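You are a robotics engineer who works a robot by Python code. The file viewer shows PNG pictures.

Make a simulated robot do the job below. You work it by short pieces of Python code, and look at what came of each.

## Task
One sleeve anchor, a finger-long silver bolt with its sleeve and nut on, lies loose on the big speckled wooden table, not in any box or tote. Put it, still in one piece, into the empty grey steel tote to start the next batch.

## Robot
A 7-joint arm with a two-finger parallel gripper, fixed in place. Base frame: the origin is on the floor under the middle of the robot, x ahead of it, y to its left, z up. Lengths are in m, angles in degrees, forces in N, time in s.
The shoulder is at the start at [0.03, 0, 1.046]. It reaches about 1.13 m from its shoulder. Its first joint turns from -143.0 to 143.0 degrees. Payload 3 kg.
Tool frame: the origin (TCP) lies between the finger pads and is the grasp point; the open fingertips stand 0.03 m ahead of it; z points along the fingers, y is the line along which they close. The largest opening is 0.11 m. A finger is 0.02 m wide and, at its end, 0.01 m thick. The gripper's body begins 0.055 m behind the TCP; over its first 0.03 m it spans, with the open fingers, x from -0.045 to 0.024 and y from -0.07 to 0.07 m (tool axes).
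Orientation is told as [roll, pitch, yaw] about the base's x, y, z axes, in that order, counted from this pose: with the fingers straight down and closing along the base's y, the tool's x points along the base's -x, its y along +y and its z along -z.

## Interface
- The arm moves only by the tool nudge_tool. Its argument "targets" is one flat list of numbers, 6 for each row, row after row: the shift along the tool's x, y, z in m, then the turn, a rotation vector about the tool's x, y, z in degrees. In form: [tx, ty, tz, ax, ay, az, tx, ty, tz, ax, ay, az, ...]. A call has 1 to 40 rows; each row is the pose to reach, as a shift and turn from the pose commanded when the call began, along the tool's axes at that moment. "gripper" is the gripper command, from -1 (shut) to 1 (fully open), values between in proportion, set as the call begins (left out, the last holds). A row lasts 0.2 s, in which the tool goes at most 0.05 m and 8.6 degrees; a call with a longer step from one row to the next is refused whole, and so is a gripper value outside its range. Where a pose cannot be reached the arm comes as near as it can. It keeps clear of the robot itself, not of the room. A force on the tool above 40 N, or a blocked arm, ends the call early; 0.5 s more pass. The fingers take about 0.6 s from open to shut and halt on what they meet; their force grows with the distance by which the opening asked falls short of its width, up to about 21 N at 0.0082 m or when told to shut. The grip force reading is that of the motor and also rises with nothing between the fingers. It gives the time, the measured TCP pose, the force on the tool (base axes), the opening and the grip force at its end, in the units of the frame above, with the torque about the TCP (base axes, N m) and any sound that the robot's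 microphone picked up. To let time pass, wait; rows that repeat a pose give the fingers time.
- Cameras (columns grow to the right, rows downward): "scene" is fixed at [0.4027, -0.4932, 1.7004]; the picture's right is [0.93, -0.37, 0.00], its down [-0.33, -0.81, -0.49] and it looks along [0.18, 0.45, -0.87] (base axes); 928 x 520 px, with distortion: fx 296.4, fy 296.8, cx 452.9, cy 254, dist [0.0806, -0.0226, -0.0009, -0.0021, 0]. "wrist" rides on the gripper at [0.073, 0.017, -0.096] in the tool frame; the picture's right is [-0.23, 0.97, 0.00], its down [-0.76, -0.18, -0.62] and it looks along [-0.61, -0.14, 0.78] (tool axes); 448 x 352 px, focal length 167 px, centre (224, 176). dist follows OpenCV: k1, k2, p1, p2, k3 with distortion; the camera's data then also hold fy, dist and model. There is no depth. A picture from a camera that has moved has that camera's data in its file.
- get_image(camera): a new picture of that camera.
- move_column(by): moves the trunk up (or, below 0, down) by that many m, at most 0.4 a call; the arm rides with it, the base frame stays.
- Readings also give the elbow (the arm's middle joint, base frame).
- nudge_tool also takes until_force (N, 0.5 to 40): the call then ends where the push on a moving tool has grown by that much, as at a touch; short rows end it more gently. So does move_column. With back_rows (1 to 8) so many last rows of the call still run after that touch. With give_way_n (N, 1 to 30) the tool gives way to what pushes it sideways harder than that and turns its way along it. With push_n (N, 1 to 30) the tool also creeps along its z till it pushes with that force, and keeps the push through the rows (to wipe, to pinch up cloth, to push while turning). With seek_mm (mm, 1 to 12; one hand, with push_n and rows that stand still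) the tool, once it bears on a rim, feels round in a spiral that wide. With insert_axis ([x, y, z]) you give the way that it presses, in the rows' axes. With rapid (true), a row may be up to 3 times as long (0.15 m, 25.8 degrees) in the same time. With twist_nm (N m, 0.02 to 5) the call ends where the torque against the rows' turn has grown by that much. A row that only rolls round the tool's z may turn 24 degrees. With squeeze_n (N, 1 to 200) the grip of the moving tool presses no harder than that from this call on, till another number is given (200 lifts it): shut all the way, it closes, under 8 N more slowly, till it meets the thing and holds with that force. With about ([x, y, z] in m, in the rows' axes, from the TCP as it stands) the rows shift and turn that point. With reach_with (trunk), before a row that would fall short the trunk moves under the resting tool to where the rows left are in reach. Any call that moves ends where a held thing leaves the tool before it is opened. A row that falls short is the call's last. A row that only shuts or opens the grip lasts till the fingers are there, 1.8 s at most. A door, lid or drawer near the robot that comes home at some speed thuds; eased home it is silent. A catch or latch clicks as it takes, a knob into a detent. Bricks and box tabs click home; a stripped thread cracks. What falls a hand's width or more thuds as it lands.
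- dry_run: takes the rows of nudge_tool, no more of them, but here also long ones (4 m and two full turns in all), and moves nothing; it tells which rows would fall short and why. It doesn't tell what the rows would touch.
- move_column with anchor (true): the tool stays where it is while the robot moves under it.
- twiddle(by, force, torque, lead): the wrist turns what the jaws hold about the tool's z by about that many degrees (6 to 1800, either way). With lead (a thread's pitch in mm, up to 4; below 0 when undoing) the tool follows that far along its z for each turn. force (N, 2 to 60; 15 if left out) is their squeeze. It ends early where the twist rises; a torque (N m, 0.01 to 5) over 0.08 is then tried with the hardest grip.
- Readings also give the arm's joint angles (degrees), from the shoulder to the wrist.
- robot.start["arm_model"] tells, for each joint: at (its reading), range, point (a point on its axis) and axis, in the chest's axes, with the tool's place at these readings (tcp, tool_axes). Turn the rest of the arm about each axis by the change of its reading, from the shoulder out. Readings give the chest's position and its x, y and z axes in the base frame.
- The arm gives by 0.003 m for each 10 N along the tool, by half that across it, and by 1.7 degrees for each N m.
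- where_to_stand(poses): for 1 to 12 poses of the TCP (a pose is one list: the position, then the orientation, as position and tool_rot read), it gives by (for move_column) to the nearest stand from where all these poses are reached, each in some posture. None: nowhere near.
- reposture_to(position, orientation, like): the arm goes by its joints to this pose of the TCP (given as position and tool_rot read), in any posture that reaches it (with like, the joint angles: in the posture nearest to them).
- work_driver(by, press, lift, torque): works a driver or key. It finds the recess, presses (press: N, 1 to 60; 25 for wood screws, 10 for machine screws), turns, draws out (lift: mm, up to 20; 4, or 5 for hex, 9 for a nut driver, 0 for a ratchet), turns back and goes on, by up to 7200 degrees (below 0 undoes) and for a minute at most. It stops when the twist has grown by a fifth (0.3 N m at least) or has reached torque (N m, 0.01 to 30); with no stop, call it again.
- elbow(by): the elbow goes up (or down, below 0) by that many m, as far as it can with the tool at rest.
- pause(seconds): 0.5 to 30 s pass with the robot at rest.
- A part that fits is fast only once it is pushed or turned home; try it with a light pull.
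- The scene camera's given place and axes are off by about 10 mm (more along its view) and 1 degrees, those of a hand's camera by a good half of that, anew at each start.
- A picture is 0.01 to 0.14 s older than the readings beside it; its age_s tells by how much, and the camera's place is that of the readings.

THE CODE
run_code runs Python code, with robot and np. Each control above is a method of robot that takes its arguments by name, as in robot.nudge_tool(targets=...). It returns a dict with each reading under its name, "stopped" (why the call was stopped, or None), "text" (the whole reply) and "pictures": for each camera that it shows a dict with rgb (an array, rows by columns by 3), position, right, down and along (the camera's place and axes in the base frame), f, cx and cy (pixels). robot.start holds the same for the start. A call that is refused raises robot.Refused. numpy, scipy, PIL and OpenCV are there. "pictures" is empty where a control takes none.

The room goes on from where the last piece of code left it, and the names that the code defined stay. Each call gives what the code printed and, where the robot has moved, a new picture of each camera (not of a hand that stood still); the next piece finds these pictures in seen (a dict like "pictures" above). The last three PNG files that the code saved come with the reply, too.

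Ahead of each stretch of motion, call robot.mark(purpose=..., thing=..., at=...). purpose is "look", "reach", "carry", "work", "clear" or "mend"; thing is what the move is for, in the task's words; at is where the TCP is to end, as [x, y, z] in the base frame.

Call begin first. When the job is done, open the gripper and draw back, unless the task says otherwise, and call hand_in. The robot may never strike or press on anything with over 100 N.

Request:
begin()

```text
The code runs in /workdir/runs/start0.
time_s: 0.0
position: [0.5487, 0.2148, 1.3133]
tool_rot: [0.0, -0.1, 0.1]
wrist_force: [0.6, 0.5, 0.5]
ft_torque: [-0.03, 0.0, -0.04]
opening: 0.1101
finger_force: 0.1
joint angles: [-21.7, 10.3, -0.5, 12.2, 0.9, 33.4, 22.4]
elbow: [0.327, 0.1278, 1.5744]
trunk travel left (down, up): [-0.424, 0.066]
chest position: [0.0002, 0.0004, 1.1301]
chest axes: [[1.0, 0.0, -0.0005], [0.0, 1.0, 0.0], [0.0005, 0.0, 1.0]]
at 0 s; pictures: scene, wrist
```

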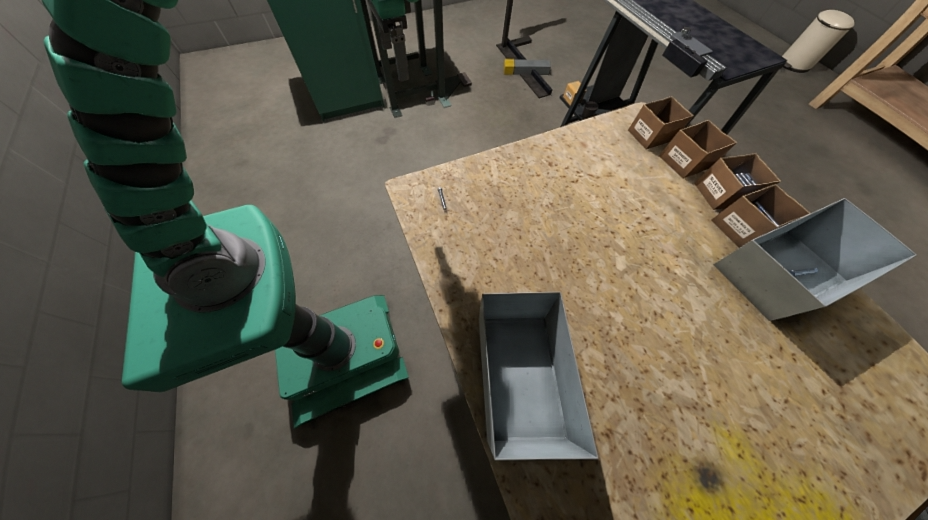

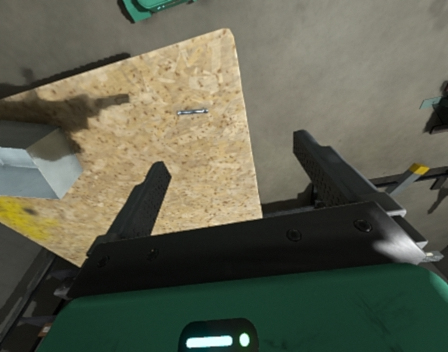

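```python
from PIL import Image
import cv2
s=robot.start
print({k:v for k,v in s.items() if k not in('pictures',)})
for n,p in s['pictures'].items():
    print(n,{k:v for k,v in p.items() if k!='rgb'})
sc=s['pictures']['scene']; wr=s['pictures']['wrist']
def crop(p,box,k,name):
    im=Image.fromarray(p['rgb']).crop(box); im=im.resize((im.width*k,im.height*k),Image.BICUBIC); im.save(name)
crop(sc,(412,170,472,230),14,'a.png')
crop(wr,(162,82,222,142),14,'b.png')
crop(sc,(450,170,928,480),3,'c.png')
```

```text
{'stopped': None, 'text': 'time_s: 0.0\nposition: [0.5487, 0.2148, 1.3133]\ntool_rot: [0.0, -0.1, 0.1]\nwrist_force: [0.6, 0.5, 0.5]\nft_torque: [-0.03, 0.0, -0.04]\nopening: 0.1101\nfinger_force: 0.1\njoint angles: [-21.7, 10.3, -0.5, 12.2, 0.9, 33.4, 22.4]\nelbow: [0.327, 0.1278, 1.5744]\ntrunk travel left (down, up): [-0.424, 0.066]\nchest position: [0.0002, 0.0004, 1.1301]\nchest axes: [[1.0, 0.0, -0.0005], [0.0, 1.0, 0.0], [0.0005, 0.0, 1.0]]', 'time_s': 0.0, 'position': [0.5487, 0.2148, 1.3133], 'tool_rot': [0.0, -0.1, 0.1], 'wrist_force': [0.6, 0.5, 0.5], 'ft_torque': [-0.03, 0.0, -0.04], 'opening': 0.1101, 'finger_force': 0.1, 'joint angles': [-21.7, 10.3, -0.5, 12.2, 0.9, 33.4, 22.4], 'elbow': [0.327, 0.1278, 1.5744], 'trunk travel left (down, up)': [-0.424, 0.066], 'chest position': [0.0002, 0.0004, 1.1301], 'chest axes': [[1.0, 0.0, -0.0005], [0.0, 1.0, 0.0], [0.0005, 0.0, 1.0]], 'arm_model': {'at': [-21.72, 10.27, -0.53, 12.25, 0.93, 33.4, 22.42], 'range': [[-141.0, 141.0], [-24.0, 37.0], [-36.0, 36.0], [-17.0, 37.0], [-164.0, 164.0], [-39.0, 39.0], [-172.0, 172.0]], 'point': [[0.0294, 0.0, -0.0835], [0.0647, 0.0141, 0.1397], [0.1329, 0.042, 0.2634], [0.3276, 0.1249, 0.4462], [0.3931, 0.1519, 0.459], [0.5484, 0.216, 0.3818], [0.5484, 0.216, 0.3218]], 'axis':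 [[0.0005, 0.0, -1.0], [-1.1103, 2.787, -0.0005], [1.5962, 0.6357, -1.0238], [-1.5153, 3.7013, -0.0643], [0.9097, 0.3755, 0.1772], [-1.1446, 2.7731, -0.0004], [0.0002, 0.0, -1.0]], 'slides': [False, False, False, False, False, False, False], 'tcp': [0.5484, 0.216, 0.1868], 'tool_axes': [[-1.0, -0.0002, -0.0002], [-0.0002, 1.0, 0.0], [0.0002, 0.0, -1.0]]}}
scene {'position': array([ 0.4027, -0.4932,  1.7004]), 'right': array([ 0.928 , -0.3726,  0.    ]), 'down': array([-0.3257, -0.8112, -0.4857]), 'along': array([ 0.181 ,  0.4507, -0.8741]), 'f': 296.4, 'cx': 452.9, 'cy': 254.0, 'fy': 296.8, 'dist': array([ 0.0806, -0.0226, -0.0009, -0.0021,  0.    ]), 'model': 'radial', 'age_s': 0.1}
wrist {'position': array([0.4764, 0.2333, 1.4082]), 'right': array([0.2277, 0.9737, 0.0011]), 'down': array([ 0.7614, -0.1788,  0.6232]), 'along': array([ 0.6071, -0.141 , -0.7821]), 'f': 167.3, 'cx': 224.0, 'cy': 176.0, 'age_s': 0.079}
at 0 s; pictures: a.png, b.png, c.png
```

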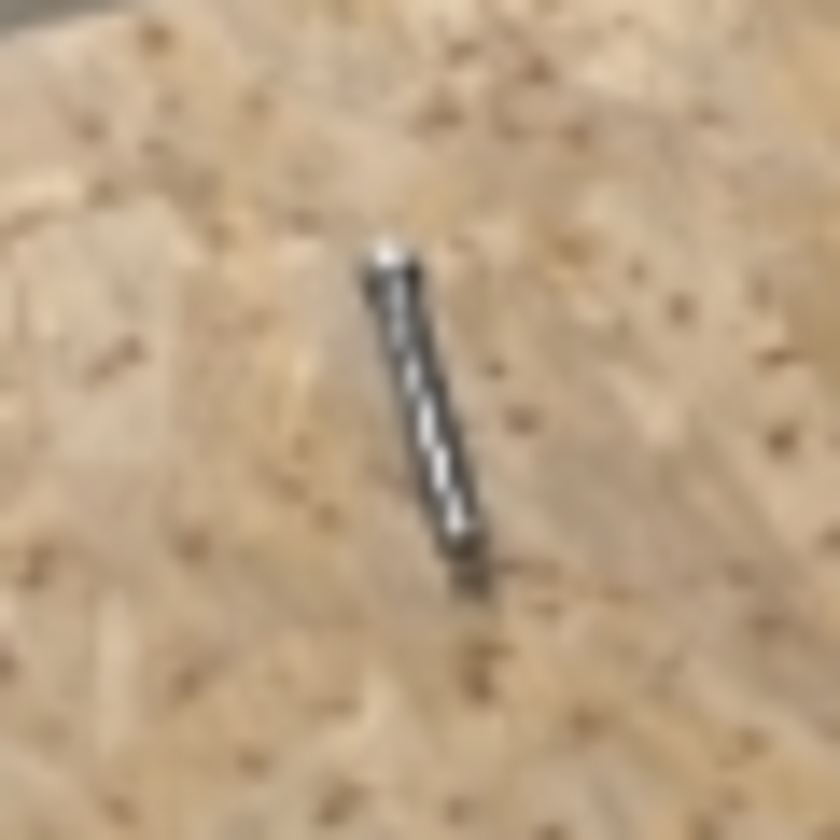

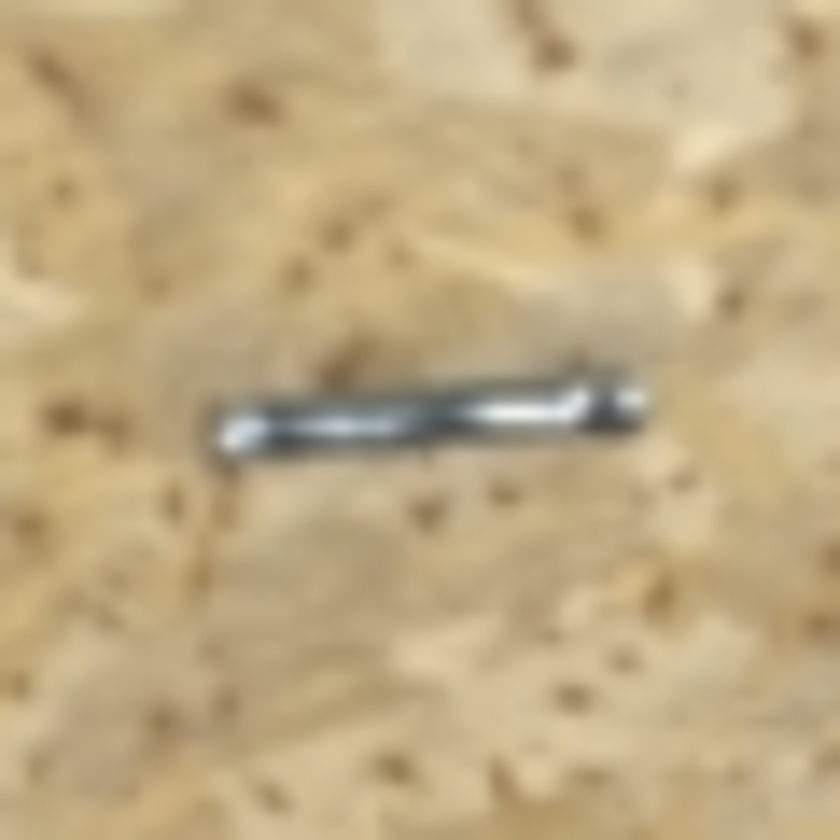

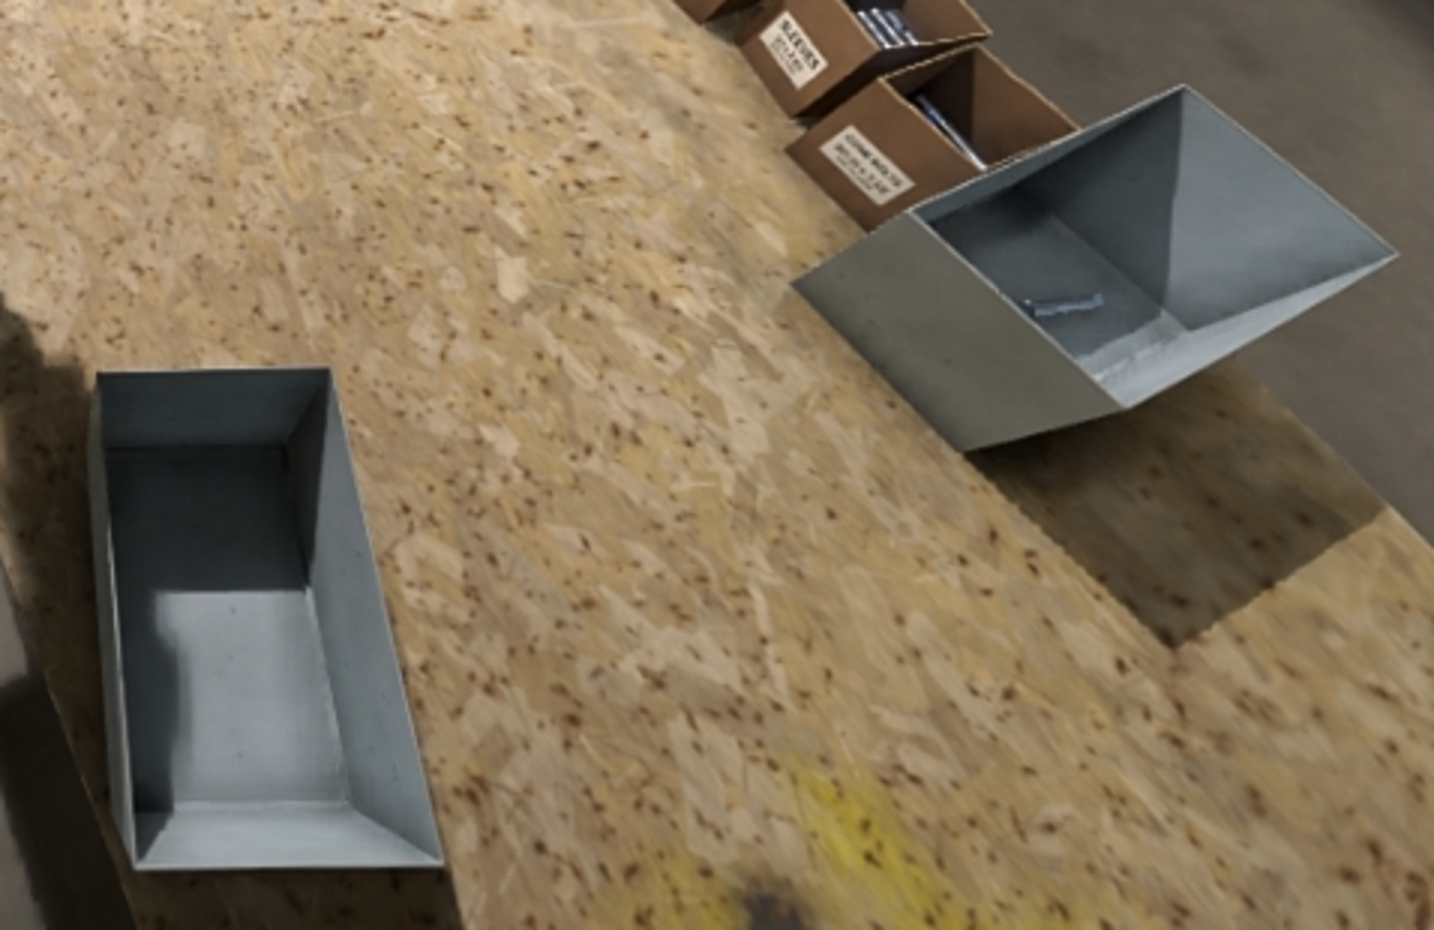

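```python
def ray(p,u,v):
    if 'dist' in p:
        K=np.array([[p['f'],0,p['cx']],[0,p['fy'],p['cy']],[0,0,1]])
        x,y=cv2.undistortPointsIter(np.array([[[u,v]]],float),K,np.array(p['dist']),None,None,(3,100,1e-9))[0,0]
    else:
        x=(u-p['cx'])/p['f']; y=(v-p['cy'])/p['f']
    d=x*np.array(p['right'])+y*np.array(p['down'])+np.array(p['along'])
    return np.array(p['position']),d/np.linalg.norm(d)
def tri(*rs):
    A=np.zeros((3,3));b=np.zeros(3)
    for o,d in rs:
        M=np.eye(3)-np.outer(d,d);A+=M;b+=M@o
    X=np.linalg.solve(A,b)
    return X,[np.linalg.norm(np.cross(X-o,d)) for o,d in rs]
def onz(p,u,v,z):
    o,d=ray(p,u,v); return o+d*(z-o[2])/d[2]
def proj(p,X):
    d=np.array(X)-p['position']; c=np.array([d@p['right'],d@p['down'],d@p['along']])
    if 'dist' in p:
        K=np.array([[p['f'],0,p['cx']],[0,p['fy'],p['cy']],[0,0,1]])
        return cv2.projectPoints(c[None],np.zeros(3),np.zeros(3),K,np.array(p['dist']))[0][0,0]
    return np.array([p['cx']+p['f']*c[0]/c[2],p['cy']+p['f']*c[1]/c[2]])
np.set_printoptions(precision=4,suppress=True)
print('nut',tri(ray(sc,412+385/14-.5,170+240/14-.5),ray(wr,162+648/14-.5,82+402/14-.5)))
print('cone',tri(ray(sc,412+465/14-.5,170+560/14-.5),ray(wr,162+212/14-.5,82+435/14-.5)))
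print('corner',tri(ray(sc,386,181),ray(wr,231,28)))
crop(wr,(0,0,280,270),4,'b.png')
crop(sc,(370,90,680,480),3,'a.png')
```

```text
nut (array([0.6109, 0.1573, 0.936 ]), [np.float64(0.0030518245520035374), np.float64(0.0030518245520035556)])
cone (array([0.598 , 0.0684, 0.927 ]), [np.float64(0.0016352336151900671), np.float64(0.0016352336151900357)])
corner (array([0.4564, 0.2541, 0.9282]), [np.float64(0.0005265255075087696), np.float64(0.0005265255075087951)])
at 0 s; pictures: b.png, a.png
```

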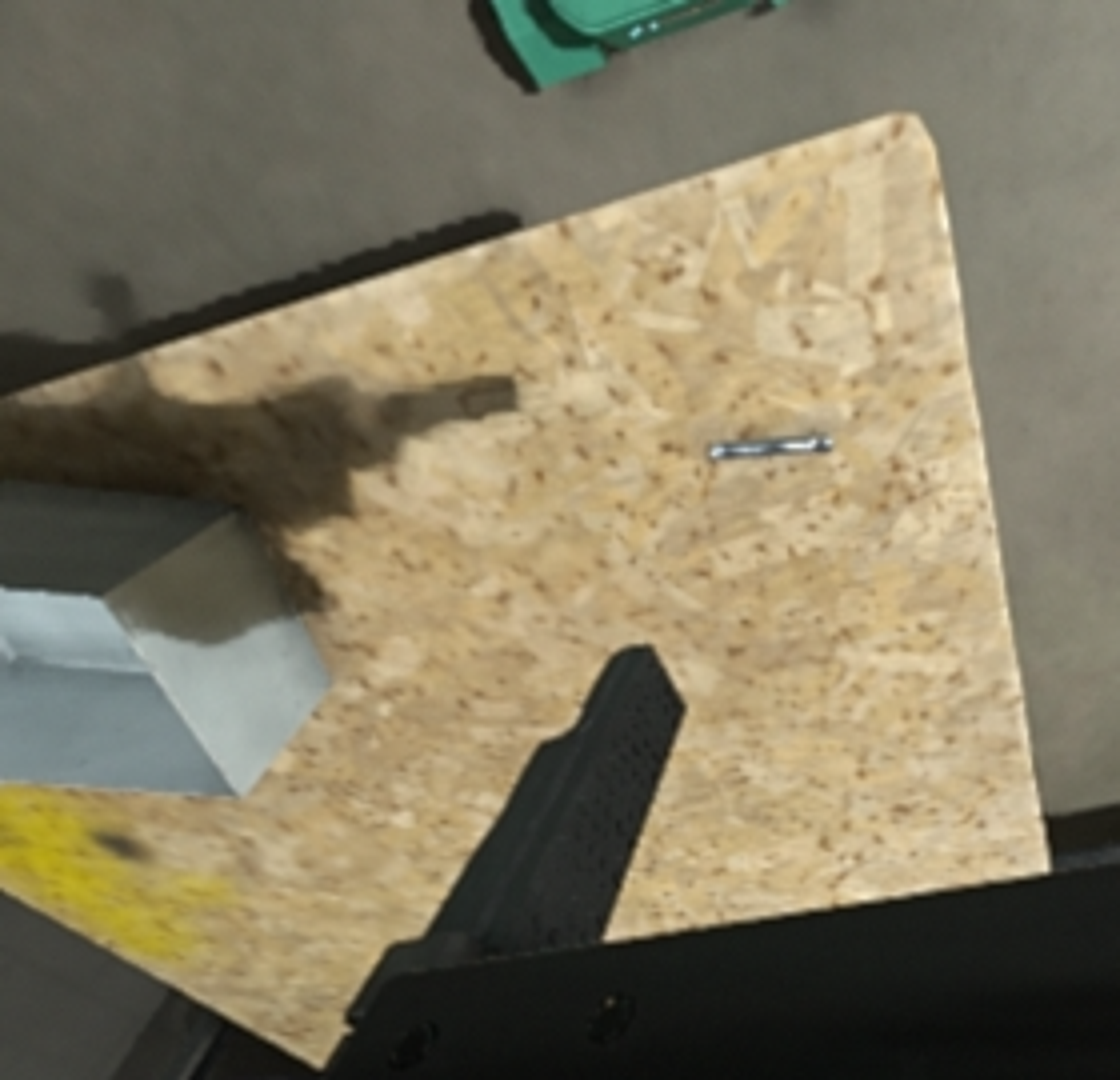

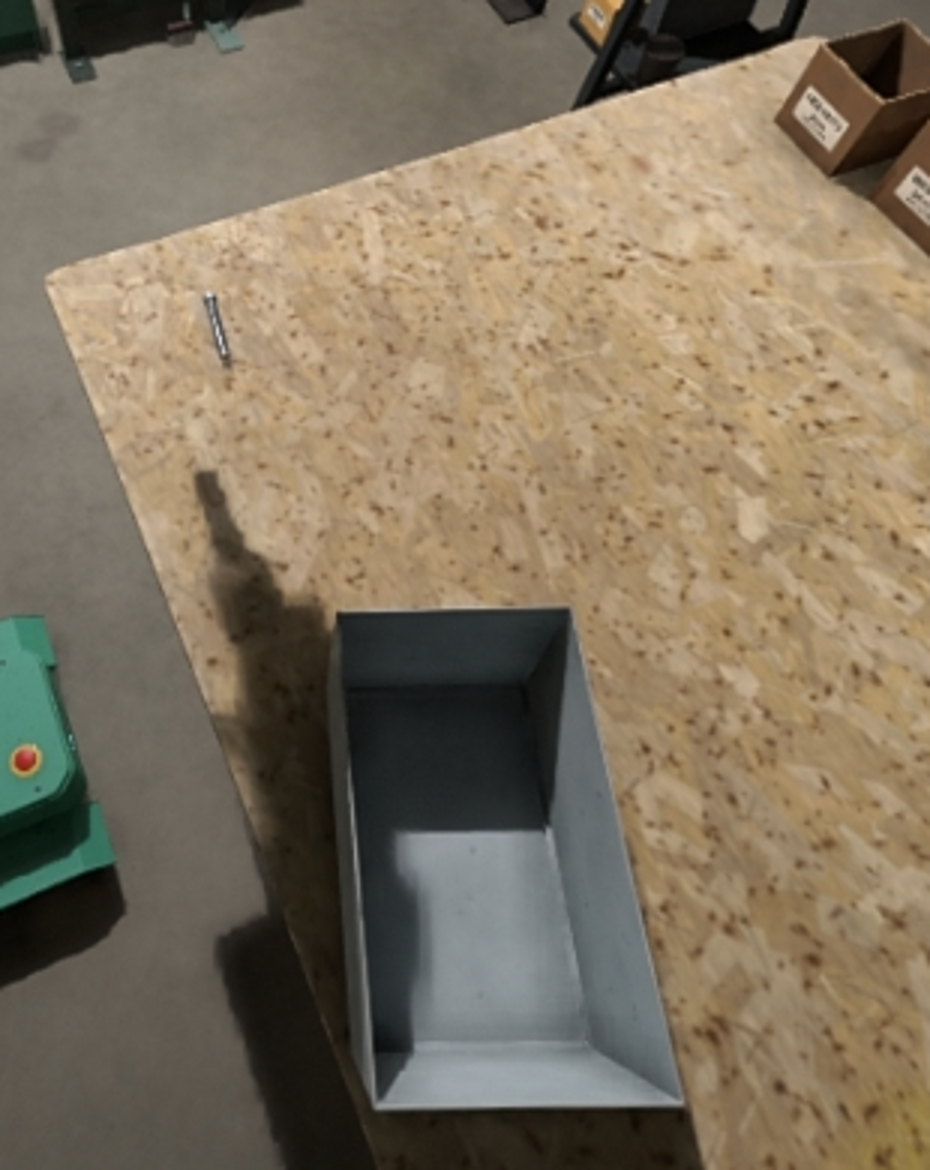

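```python
def S(x,y): return (370+x/3-.5,90+y/3-.5)
def W(x,y): return (x/4-.5,y/4-.5)
A,e=tri(ray(sc,*S(337,611)),ray(wr,*W(104,598)));print(A,e)
B,e=tri(ray(sc,*S(570,607)),ray(wr,*W(241,796)));print(B,e)
print('floorB',tri(ray(sc,*S(526,685)),ray(wr,*W(331,685))))
zr=(A[2]+B[2])/2
rim=[onz(sc,*S(*q),zr) for q in [(337,611),(570,607),(683,1106),(375,1108)]]
print(np.array(rim))
for i in range(4): print(np.linalg.norm(rim[i]-rim[(i+1)%4]), np.degrees(np.arctan2(*(rim[(i+1)%4]-rim[i])[1::-1])))
for q in [(526,685),(586,1043),(328,690)]: print(onz(sc,*S(*q),0.925))
for q in [(237,510),(331,685)]: print(onz(wr,*W(*q),0.925))
```

```text
[ 0.5622 -0.28    1.05  ] [np.float64(0.0009530501021513839), np.float64(0.0009530501021511992)]
[ 0.7283 -0.3437  1.049 ] [np.float64(0.0019474361932307804), np.float64(0.001947436193231244)]
floorB (array([ 0.7205, -0.3619,  0.9116]), [np.float64(0.002355127321657917), np.float64(0.002355127321657848)])
[[ 0.5613 -0.2799  1.0495]
 [ 0.7302 -0.3434  1.0495]
 [ 0.621  -0.6354  1.0495]
 [ 0.4516 -0.5712  1.0495]]
0.18050114136963727 -20.61118914436117
0.3117234761208085 -110.52341056383901
0.18112791583784307 159.25656756566434
0.31130508832553244 69.3614381715061
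[ 0.7176 -0.3639  0.925 ]
[ 0.6201 -0.6075  0.925 ]
[ 0.5532 -0.3037  0.925 ]
[ 0.556  -0.2923  0.925 ]
[ 0.7114 -0.3449  0.925 ]
at 0 s; pictures: none, as the robot has not moved
```

```python
from scipy.spatial.transform import Rotation as Rot, Slerp
R0=np.diag([-1.,1,-1])
def Rof(rpy): return Rot.from_euler('xyz',rpy,degrees=True).as_matrix()@R0
def rows_for(p0,Ra,poses):
    out=[]
    for p,R in poses:
        out+=list(Ra.T@(np.array(p)-p0))+list(Rot.from_matrix(Ra.T@R).as_rotvec(degrees=True))
    return [float(x) for x in out]
def ease(n,ramp=0.25):
    t=(np.arange(n*50)+.5)/(n*50); v=np.minimum(1,np.minimum(t,1-t)/ramp); c=np.cumsum(v)/v.sum()
    return c[49::50]
def line(p0,rpy0,p1,rpy1,n):
    return [(np.array(p0)+(np.array(p1)-p0)*t,Rof(np.array(rpy0)+(np.array(rpy1)-rpy0)*t)) for t in ease(n)]
for z in (0.925,0.93,0.935):
    a=onz(wr,162+648/14-.5,82+402/14-.5,z);b=onz(wr,162+212/14-.5,82+435/14-.5,z)
    c=onz(sc,412+385/14-.5,170+240/14-.5,z);d=onz(sc,412+465/14-.5,170+560/14-.5,z)
    print((a+b)/2,np.linalg.norm(a-b),np.degrees(np.arctan2(*(a-b)[1::-1])),(c+d)/2,np.linalg.norm(c-d),np.degrees(np.arctan2(*(c-d)[1::-1])))
for y1,y2 in((-99,-110.6),(81,69.4),(-99,-20.6)):
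    r=robot.where_to_stand(poses=[[0.604,0.113,1.04,0,0,y1],[0.604,0.113,0.95,0,0,y1],[0.6,-0.2,1.15,0,0,y1],[0.591,-0.457,1.15,0,0,y2],[0.591,-0.457,0.95,0,0,y2]])
    print(r['text'])
p0=np.array(s['position']);rpy0=np.array(s['tool_rot'])
for y1 in(-99,81):
    rows=rows_for(p0,Rof(rpy0),line(p0,rpy0,[0.604,0.113,1.03],[0,0,y1],16))
    print(robot.dry_run(targets=rows)['text'])
```

```text
[0.6038 0.1117 0.925 ] 0.08891495373397133 81.0153579241562 [0.6087 0.1188 0.925 ] 0.09865763927826426 80.18472821925603
[0.6025 0.113  0.93  ] 0.08799489005708838 81.01535792415628 [0.6073 0.1148 0.93  ] 0.09802146672681823 80.18472821925603
[0.6012 0.1143 0.935 ] 0.08707482638020536 81.01535792415625 [0.606  0.1109 0.935 ] 0.09738529417537198 80.18472821925602
by: 0.0
by: 0.0
by: 0.0
every row is in reach
every row is in reach
at 0 s; pictures: scene, wrist
```

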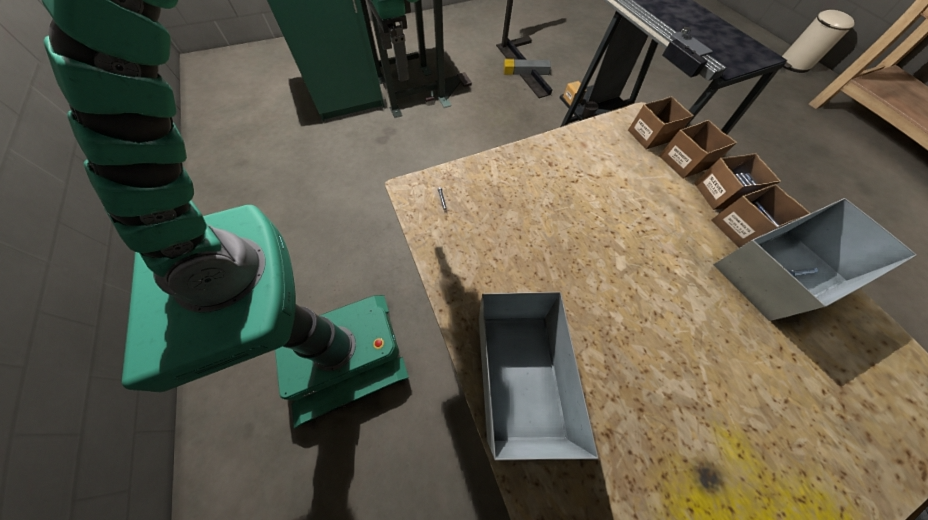

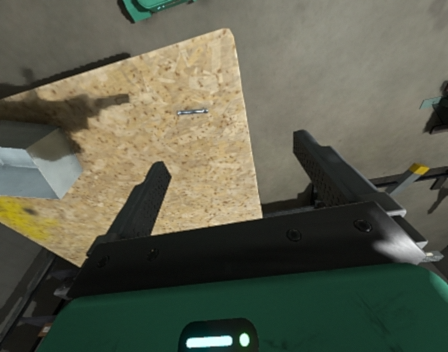

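```python
p1=np.array([0.603,0.112,1.01]);rpy1=np.array([0,0,-99.])
robot.mark(purpose='reach',thing='sleeve anchor',at=[0.603,0.112,0.955])
r=robot.nudge_tool(targets=rows_for(p0,Rof(rpy0),line(p0,rpy0,p1,rpy1,16)),gripper=-0.15)
print(r['text'])
w1=robot.get_image(camera='wrist')['pictures']['wrist']; s1=robot.get_image(camera='scene')['pictures']['scene']
crop(w1,(0,0,448,352),3,'b.png');crop(s1,(370,60,530,230),6,'a.png')
```

```text
time_s: 4.1
position: [0.6033, 0.1135, 1.0114]
tool_rot: [-0.2, -0.2, -99.0]
wrist_force: [0.8, 0.7, -0.3]
ft_torque: [-0.01, -0.01, 0.03]
opening: 0.047
finger_force: 0.1
joint angles: [-3.8, 15.3, -7.4, 20.4, 12.8, 17.5, 105.5]
elbow: [0.4363, 0.0943, 1.4187]
joints allow a turn about the tool's z of: [70.0, -290.0]
trunk travel left (down, up): [-0.424, 0.066]
chest position: [0.0003, 0.0004, 1.1302]
chest axes: [[1.0, 0.0, -0.0006], [0.0, 1.0, 0.0], [0.0006, 0.0, 1.0]]
at 4 s; pictures: scene, wrist, b.png, a.png
```

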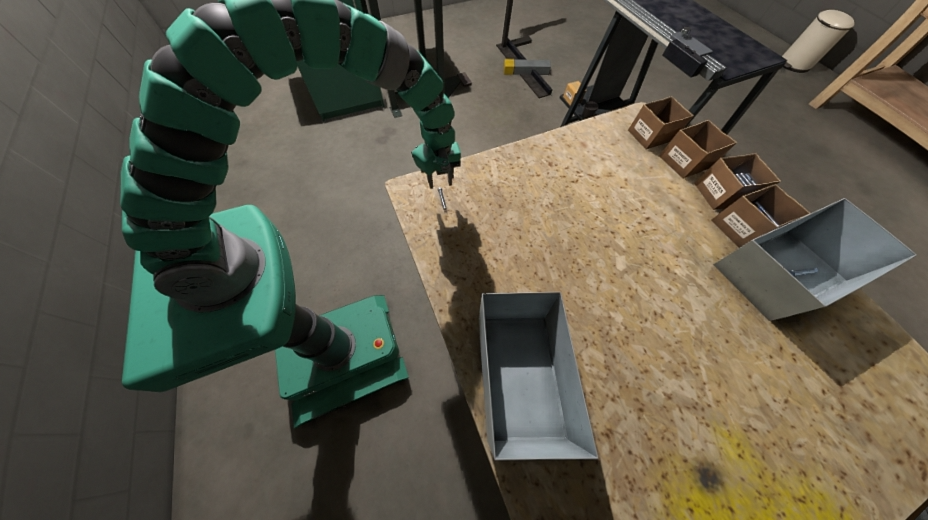

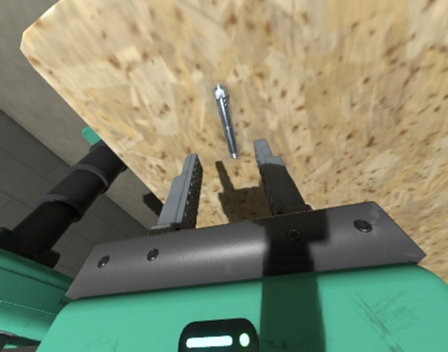

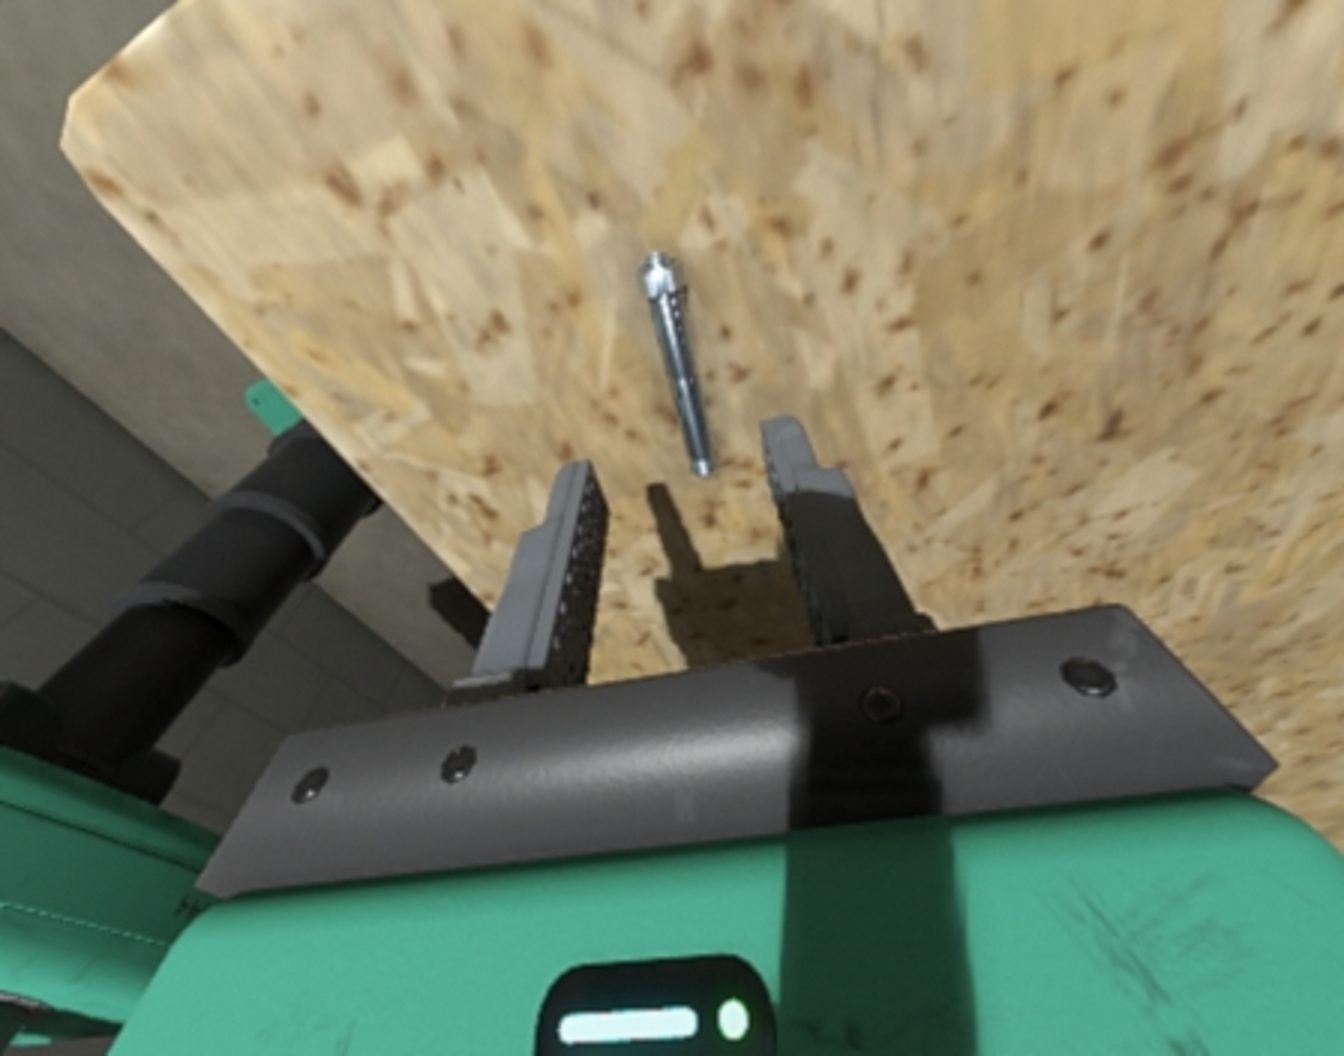

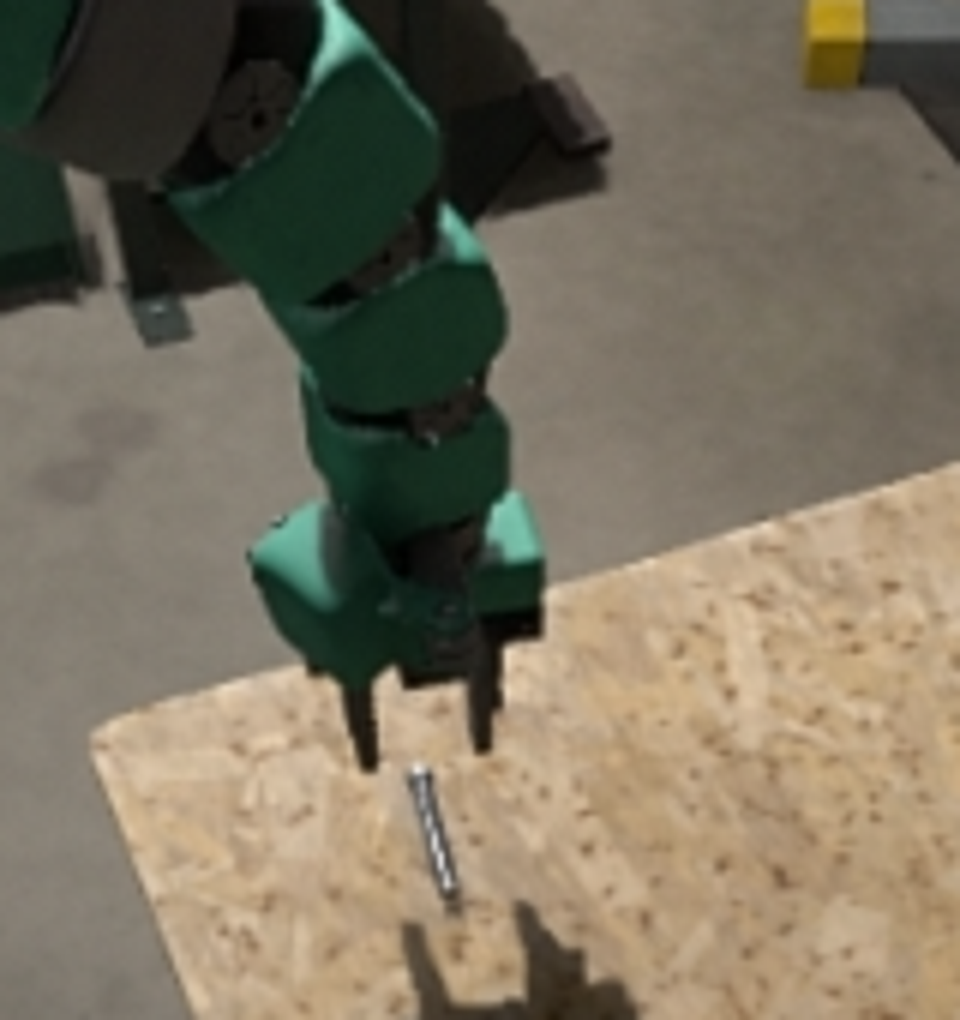

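```python
r1=r
def projN(p,X):
    d=np.asarray(X,float)-p['position']; x=d@p['right'];y=d@p['down'];z=d@p['along']
    x=x/z;y=y/z
    if 'dist' in p:
        k1,k2,a,b,_=p['dist'];r2=x*x+y*y;g=1+k1*r2+k2*r2*r2
        x,y=x*g+2*a*x*y+b*(r2+2*x*x),y*g+a*(r2+2*y*y)+2*b*x*y
    return np.stack([p['cx']+p['f']*x,p['cy']+p.get('fy',p['f'])*y],-1)
res=0.001;X0,Y0=0.43,-0.25;NX,NY=500,520
gx,gy=np.meshgrid(X0+res*np.arange(NX),Y0+res*np.arange(NY))
def rect(p,z):
    uv=projN(p,np.stack([gx,gy,gx*0+z],-1)).astype(np.float32)
    return cv2.remap(p['rgb'],uv[...,0],uv[...,1],cv2.INTER_CUBIC)
z0=0.922
I=[rect(p,z0) for p in(sc,wr,w1)]
Image.fromarray(np.hstack(I)[::-1]).save('a.png')
crop(w1,(160,70,300,200),8,'b.png')
crop(wr,(130,115,330,215),7,'c.png')
def tips(rd):
    R=Rof(rd['tool_rot']);p=np.array(rd['position']);o=rd['opening']/2
    return np.array([p+R@[x,sg*y,0.03] for sg in(-1,1) for x,y in((0.01,o),(0.01,o+.01),(-.01,o))])
print((projN(w1,tips(r1))+.5-[160,70])*8)
print((projN(wr,tips(s))+.5-[130,115])*7)
print((projN(s1,tips(r1))+.5-[370,60])*6)
```

```text
[[280.4083 621.3858]
 [191.2354 640.3308]
 [338.9065 772.6703]
 [724.9717 526.9375]
 [825.3654 505.6087]
 [749.2162 693.0155]]
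[[ 199.8226  292.9488]
 [ 126.9448  308.5853]
 [ 269.173   416.4035]
 [1107.2359   98.2554]
 [1200.5601   78.2319]
 [1107.0624  251.8156]]
[[376.4094 763.1168]
 [357.6921 766.277 ]
 [383.8022 791.9395]
 [463.7216 748.2699]
 [482.1657 745.1114]
 [471.9041 776.7783]]
at 4 s; pictures: a.png, b.png, c.png
```

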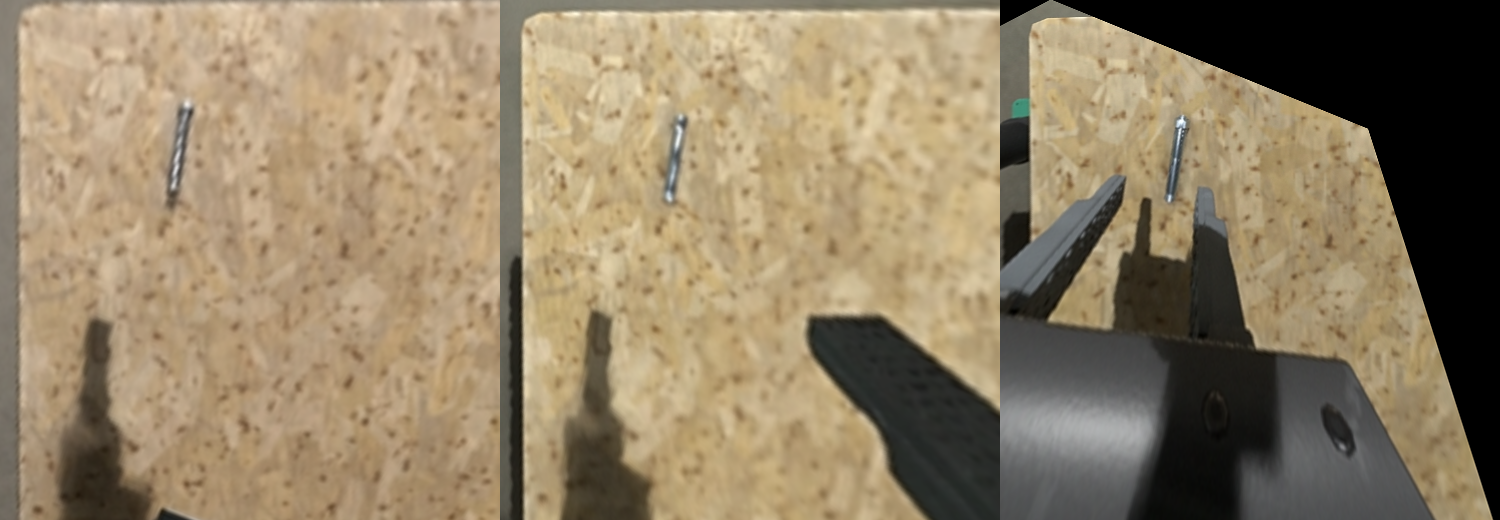

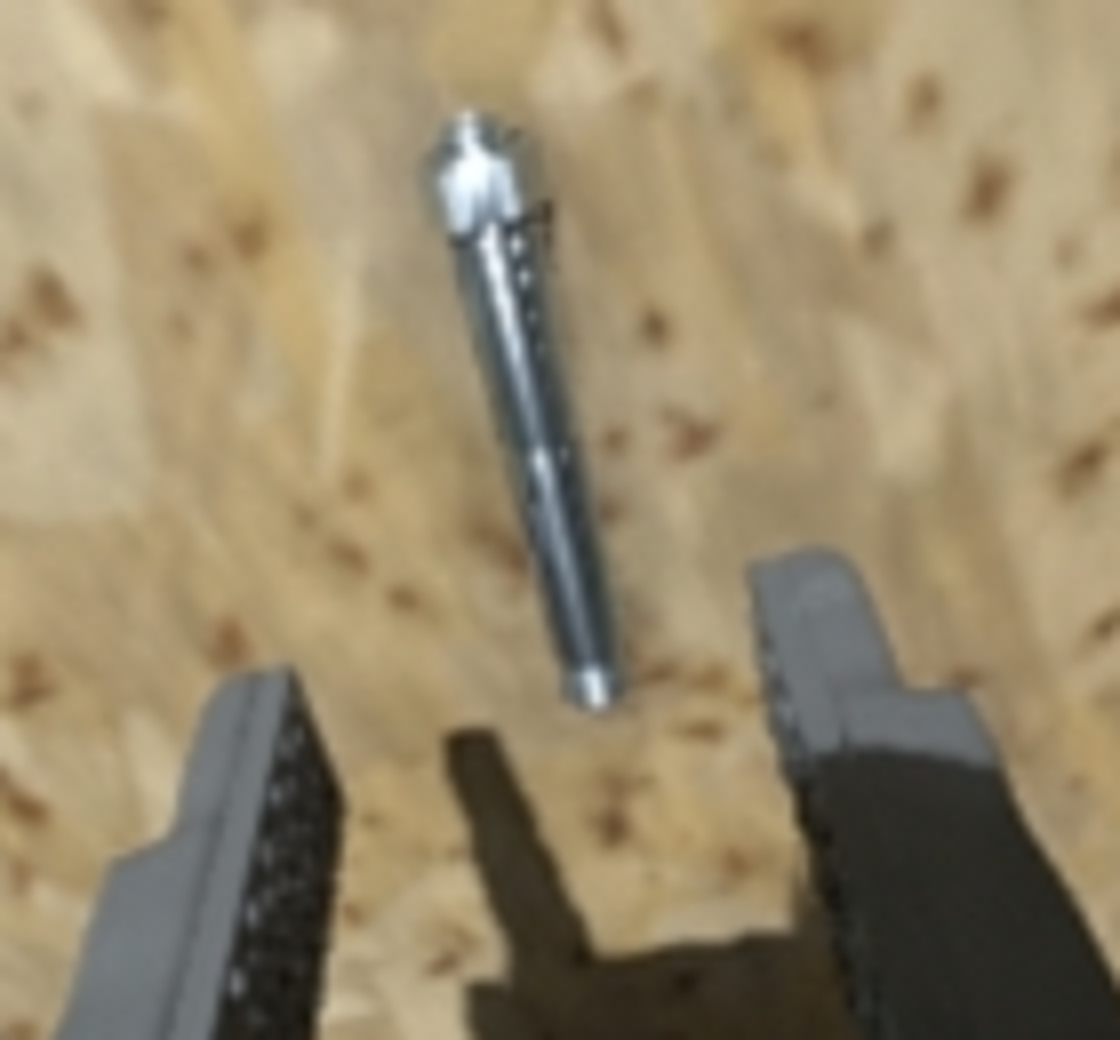

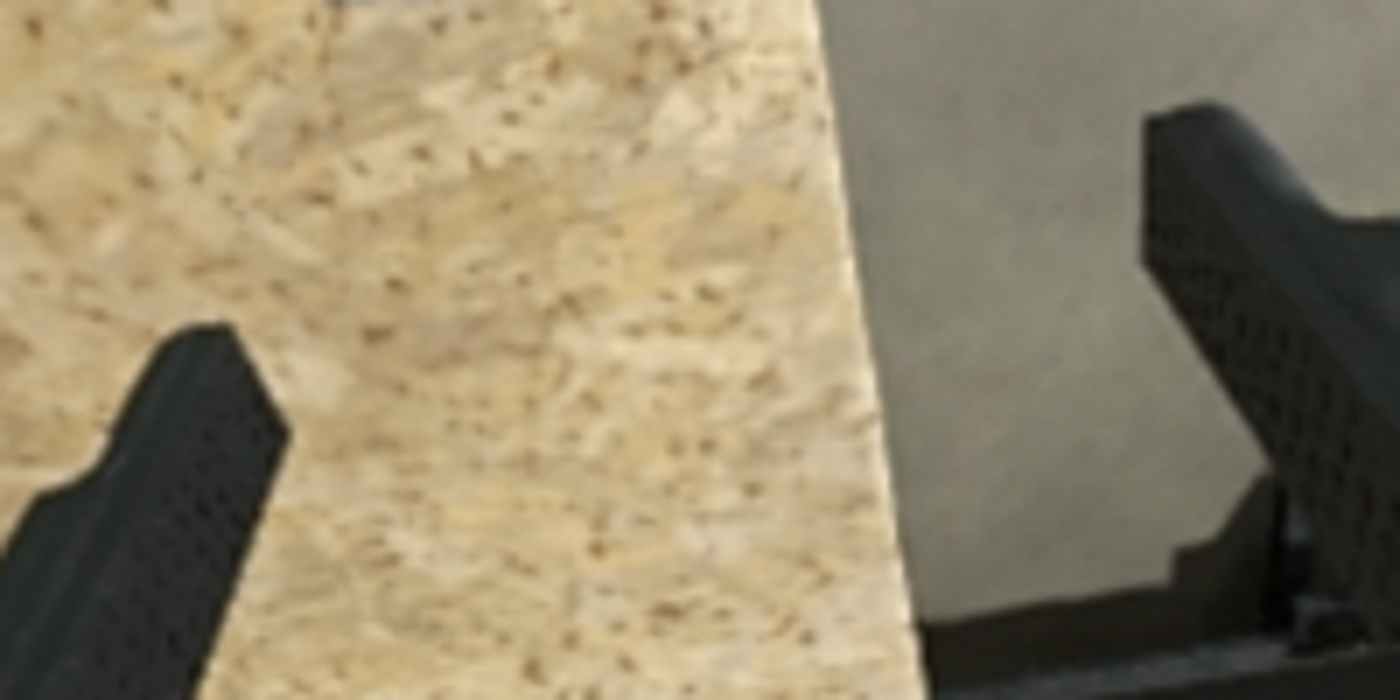

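```python
from scipy.optimize import least_squares
def prep(im,sg):
    g=cv2.cvtColor(im,cv2.COLOR_RGB2GRAY).astype(np.float32)
    return cv2.GaussianBlur(g,(0,0),sg)-cv2.GaussianBlur(g,(0,0),10)
def ok(im):
    f=im.astype(int); return cv2.erode(((f[...,0]>110)&(f[...,0]-f[...,2]>18)).astype(np.uint8),np.ones((9,9)))
def match(pa,pb,z,h=18,sr=16,sa=1.2,sb=1.2):
    ia,ib=rect(pa,z),rect(pb,z);a,b=prep(ia,sa),prep(ib,sb);ma,mb=ok(ia),ok(ib);out=[]
    for y in range(h+sr,NY-h-sr,20):
        for x in range(h+sr,NX-h-sr,20):
            if ma[y-h:y+h+1,x-h:x+h+1].mean()<.98 or mb[y-h:y+h+1,x-h:x+h+1].mean()<.98: continue
            m=cv2.matchTemplate(b[y-h-sr:y+h+sr+1,x-h-sr:x+h+sr+1],a[y-h:y+h+1,x-h:x+h+1],cv2.TM_CCOEFF_NORMED)
            _,v,_,(i,j)=cv2.minMaxLoc(m)
            if v<.72 or not(0<i<2*sr and 0<j<2*sr): continue
            dx=i-sr+.5*(m[j,i-1]-m[j,i+1])/(m[j,i-1]-2*v+m[j,i+1]);dy=j-sr+.5*(m[j-1,i]-m[j+1,i])/(m[j-1,i]-2*v+m[j+1,i])
            out.append(np.r_[projN(pa,[X0+x*res,Y0+y*res,z]),projN(pb,[X0+(x+dx)*res,Y0+(y+dy)*res,z])])
    return np.array(out)
M01=match(w1,wr,z0,sa=1.8);M0s=match(wr,sc,z0);M1s=match(w1,sc,z0,sa=2)
print(len(M01),len(M0s),len(M1s))
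def corr(p,e):
    C=np.stack([p['right'],p['down'],p['along']],1);C2=C@Rot.from_rotvec(e[3:6]).as_matrix()
    q=dict(p);q['position']=p['position']+C@e[:3];q['right'],q['down'],q['along']=C2.T;return q
def back(p,uv,z):
    d=((uv[:,:1]-p['cx'])/p['f'])*p['right']+((uv[:,1:2]-p['cy'])/p['f'])*p['down']+p['along']
    return p['position']+d*(z-p['position'][2])/d[:,2:]
o1=np.array([[292,667],[346,805],[748,568]])/8+[160,70]-.5
o0=np.array([[229,322],[292,432],[1144,118],[1143,262]])/7+[130,115]-.5
os_=np.array([[369,772],[483,753]])/6+[370,60]-.5
def tp(rd,w,dy):
    R=Rof(rd['tool_rot']);p=np.array(rd['position']);o=rd['opening']/2+dy
    return np.array([p+R@[x,sg*o,0.03] for sg in(-1,1) for x in(w,-w)])
def F(x):
    a,b,c=corr(wr,x[:6]),corr(w1,x[:6]),corr(sc,x[6:12]);z=x[12]
    return np.r_[(projN(a,back(b,M01[:,:2],z))-M01[:,2:]).ravel()/.4,(projN(c,back(a,M0s[:,:2],z))-M0s[:,2:]).ravel()/.4,(projN(c,back(b,M1s[:,:2],z))-M1s[:,2:]).ravel()/.4,
      (projN(b,tp(r1,x[13],x[14])[:3])-o1).ravel()/.6,(projN(a,tp(s,x[13],x[14]))-o0).ravel()/.6,(projN(c,tp(r1,x[13],x[14]+.004)[[1,3]])-os_).ravel()/.7,
      x[:3]/.005,x[3:6]/.01,x[6:9]/.01,x[9:12]/.017,(x[13]-.01)/.001,x[14]/.001]
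sol=least_squares(F,np.r_[np.zeros(12),z0,.01,0],loss='soft_l1',x_scale=.01);x=sol.x
print(x,np.sqrt(np.diag(np.linalg.inv(sol.jac.T@sol.jac))),np.std(sol.fun));print(sol.fun[-32:])
ew,es,zt=x[:6],x[6:12],x[12]
b=corr(w1,ew);a=corr(wr,ew);c=corr(sc,es)
E=back(b,np.array([[468,135],[596,700]])/8+[160,70]-.5,zt+.006);print(E,E.mean(0),np.linalg.norm(E[0]-E[1]),np.degrees(np.arctan2(*(E[0]-E[1])[1::-1])))
E0=back(a,np.array([[648,402],[212,435]])/14+[162,82]-.5,zt+.006);print(E0,E0.mean(0))
print(np.linalg.norm(np.diff(back(b,np.array([[545,610],[607,598]])/8+[160,70]-.5,zt+.006),axis=0)))
print(tri(ray(c,*S(337,611)),ray(a,*W(104,598))),tri(ray(c,*S(570,607)),ray(a,*W(241,796))))
```

```text
72 275 58
[-0.004  -0.0033 -0.0004 -0.0038  0.0061  0.0122 -0.001  -0.0077  0.0366
 -0.0114 -0.0027  0.0032  0.9103  0.0093  0.0012] [0.0006 0.0005 0.0011 0.0017 0.0035 0.0044 0.0037 0.0019 0.0019 0.0017
 0.0032 0.005  0.001  0.0004 0.0006] 0.6569401271149224
[ 1.6583 -1.8588  1.6694 -1.9753  3.5634 -2.4694 -2.7005  1.0879 -2.3712
  1.5728 -0.6827  0.9932 -0.9822  0.1413  1.1352 -0.0753  0.6823 -0.2616
 -0.8063 -0.6589 -0.0812 -0.3845  0.6065  1.2224 -0.098  -0.774   3.6625
 -0.6725 -0.158   0.1881 -0.6853  1.1756]
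[[0.6105 0.1541 0.9163]
 [0.5962 0.0688 0.9163]] [0.6033 0.1114 0.9163] 0.08649948228968793 80.45512431157114
[[0.6118 0.1559 0.9163]
 [0.5969 0.0673 0.9163]] [0.6044 0.1116 0.9163]
0.009939672995111429
(array([ 0.5576, -0.2725,  1.0484]), [np.float64(1.465800706901196e-05), np.float64(1.4658007069200635e-05)]) (array([ 0.7177, -0.3337,  1.0487]), [np.float64(0.00043040125860219875), np.float64(0.0004304012586021872)])
at 4 s; pictures: none, as the robot has not moved
```

```python
def F2(x,useTips=1):
    a,b=corr(wr,x[:6]),corr(w1,x[:6]);z=x[6]
    return np.r_[(projN(a,back(b,M01[:,:2],z))-M01[:,2:]).ravel()/.3,useTips*(projN(b,tp(r1,x[7],x[8])[:3])-o1).ravel()/1,useTips*(projN(a,tp(s,x[7],x[8]))-o0).ravel()/1,x[:3]/.005,x[3:6]/.01,(x[7]-.01)/.001,x[8]/.001]
for u in(1,0):
    so=least_squares(F2,np.r_[np.zeros(6),z0,.01,0],loss='soft_l1',x_scale=.01,args=(u,))
    print(so.x,np.sqrt(np.diag(np.linalg.inv(so.jac.T@so.jac))),np.std(so.fun[:144]),so.fun[144:])
for p,rd in((wr,s),(w1,r1)):
    R=Rof(rd['tool_rot']);print(R.T@(p['position']-rd['position']),R.T@p['right'],R.T@p['along'],p['f'])
```

```text
[-0.0038 -0.0035  0.0001 -0.0041  0.0044  0.0141  0.9099  0.0093  0.0008] [0.0009 0.0007 0.0017 0.0023 0.0054 0.0067 0.0016 0.0005 0.0007] 1.7095826456207956 [ 1.2292 -1.0322  1.3113 -1.0086  1.6472 -1.3645 -1.4752  0.8384 -1.1853
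  1.2013 -0.7659  0.6085 -0.8654  0.2217 -0.7506 -0.7068  0.0149 -0.4148
  0.4443  1.408  -0.6538  0.7945]
[-0.0041 -0.0024 -0.0019 -0.0041  0.0074  0.0101  0.9121  0.01    0.    ] [0.0013 0.0038 0.0045 0.0026 0.0095 0.0118 0.0057 0.001  0.001 ] 1.7100062822529756 [ 0.     -0.      0.     -0.      0.     -0.     -0.     -0.      0.
  0.     -0.     -0.     -0.      0.     -0.8139 -0.4802 -0.3733 -0.4066
  0.7435  1.0069  0.      0.    ]
[ 0.0721  0.0186 -0.095 ] [-0.2294  0.9733 -0.0007] [-0.6055 -0.1421  0.7832] 167.3
[ 0.0716  0.0165 -0.0952] [-0.2276  0.9738  0.0012] [-0.6082 -0.143   0.7808] 167.3
at 4 s; pictures: none, as the robot has not moved
```

```python
p2=np.array([0.6033,0.112,0.962]);rpy2=np.array([0,0,-99.4])
r=robot.nudge_tool(targets=rows_for(p1,Rof(rpy1),line(p1,rpy1,p2,rpy2,4)))
print(r['position'],r['wrist_force'],r['stopped'])
p3=np.array([0.6033,0.112,0.9415])
if not r['stopped']:
    r=robot.nudge_tool(targets=rows_for(p2,Rof(rpy2),[(p2+(p3-p2)*t,Rof(rpy2)) for t in(.22,.44,.64,.8,.92,1)]),until_force=3)
print(r['text']);r2=r
w2=robot.get_image(camera='wrist')['pictures']['wrist']; s2=robot.get_image(camera='scene')['pictures']['scene']
crop(w2,(140,70,320,240),6,'b.png');crop(s2,(390,130,490,230),9,'a.png')
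```

```text
[0.6023, 0.1134, 0.9631] [0.2, -0.4, 0.3] None
time_s: 6.9
position: [0.6035, 0.1138, 0.9442]
tool_rot: [-0.2, 0.1, -99.4]
wrist_force: [-0.3, -0.8, -0.2]
ft_torque: [-0.01, -0.04, -0.03]
opening: 0.047
finger_force: 0.0
joint angles: [-3.9, 17.4, -7.5, 21.0, 13.4, 14.6, 105.6]
elbow: [0.4577, 0.0958, 1.3699]
joints allow a turn about the tool's z of: [70.0, -290.0]
trunk travel left (down, up): [-0.424, 0.066]
chest position: [0.0004, 0.0004, 1.1301]
chest axes: [[1.0, 0.0, -0.0007], [0.0, 1.0, 0.0], [0.0007, 0.0, 1.0]]
at 7 s; pictures: scene, wrist, b.png, a.png
```

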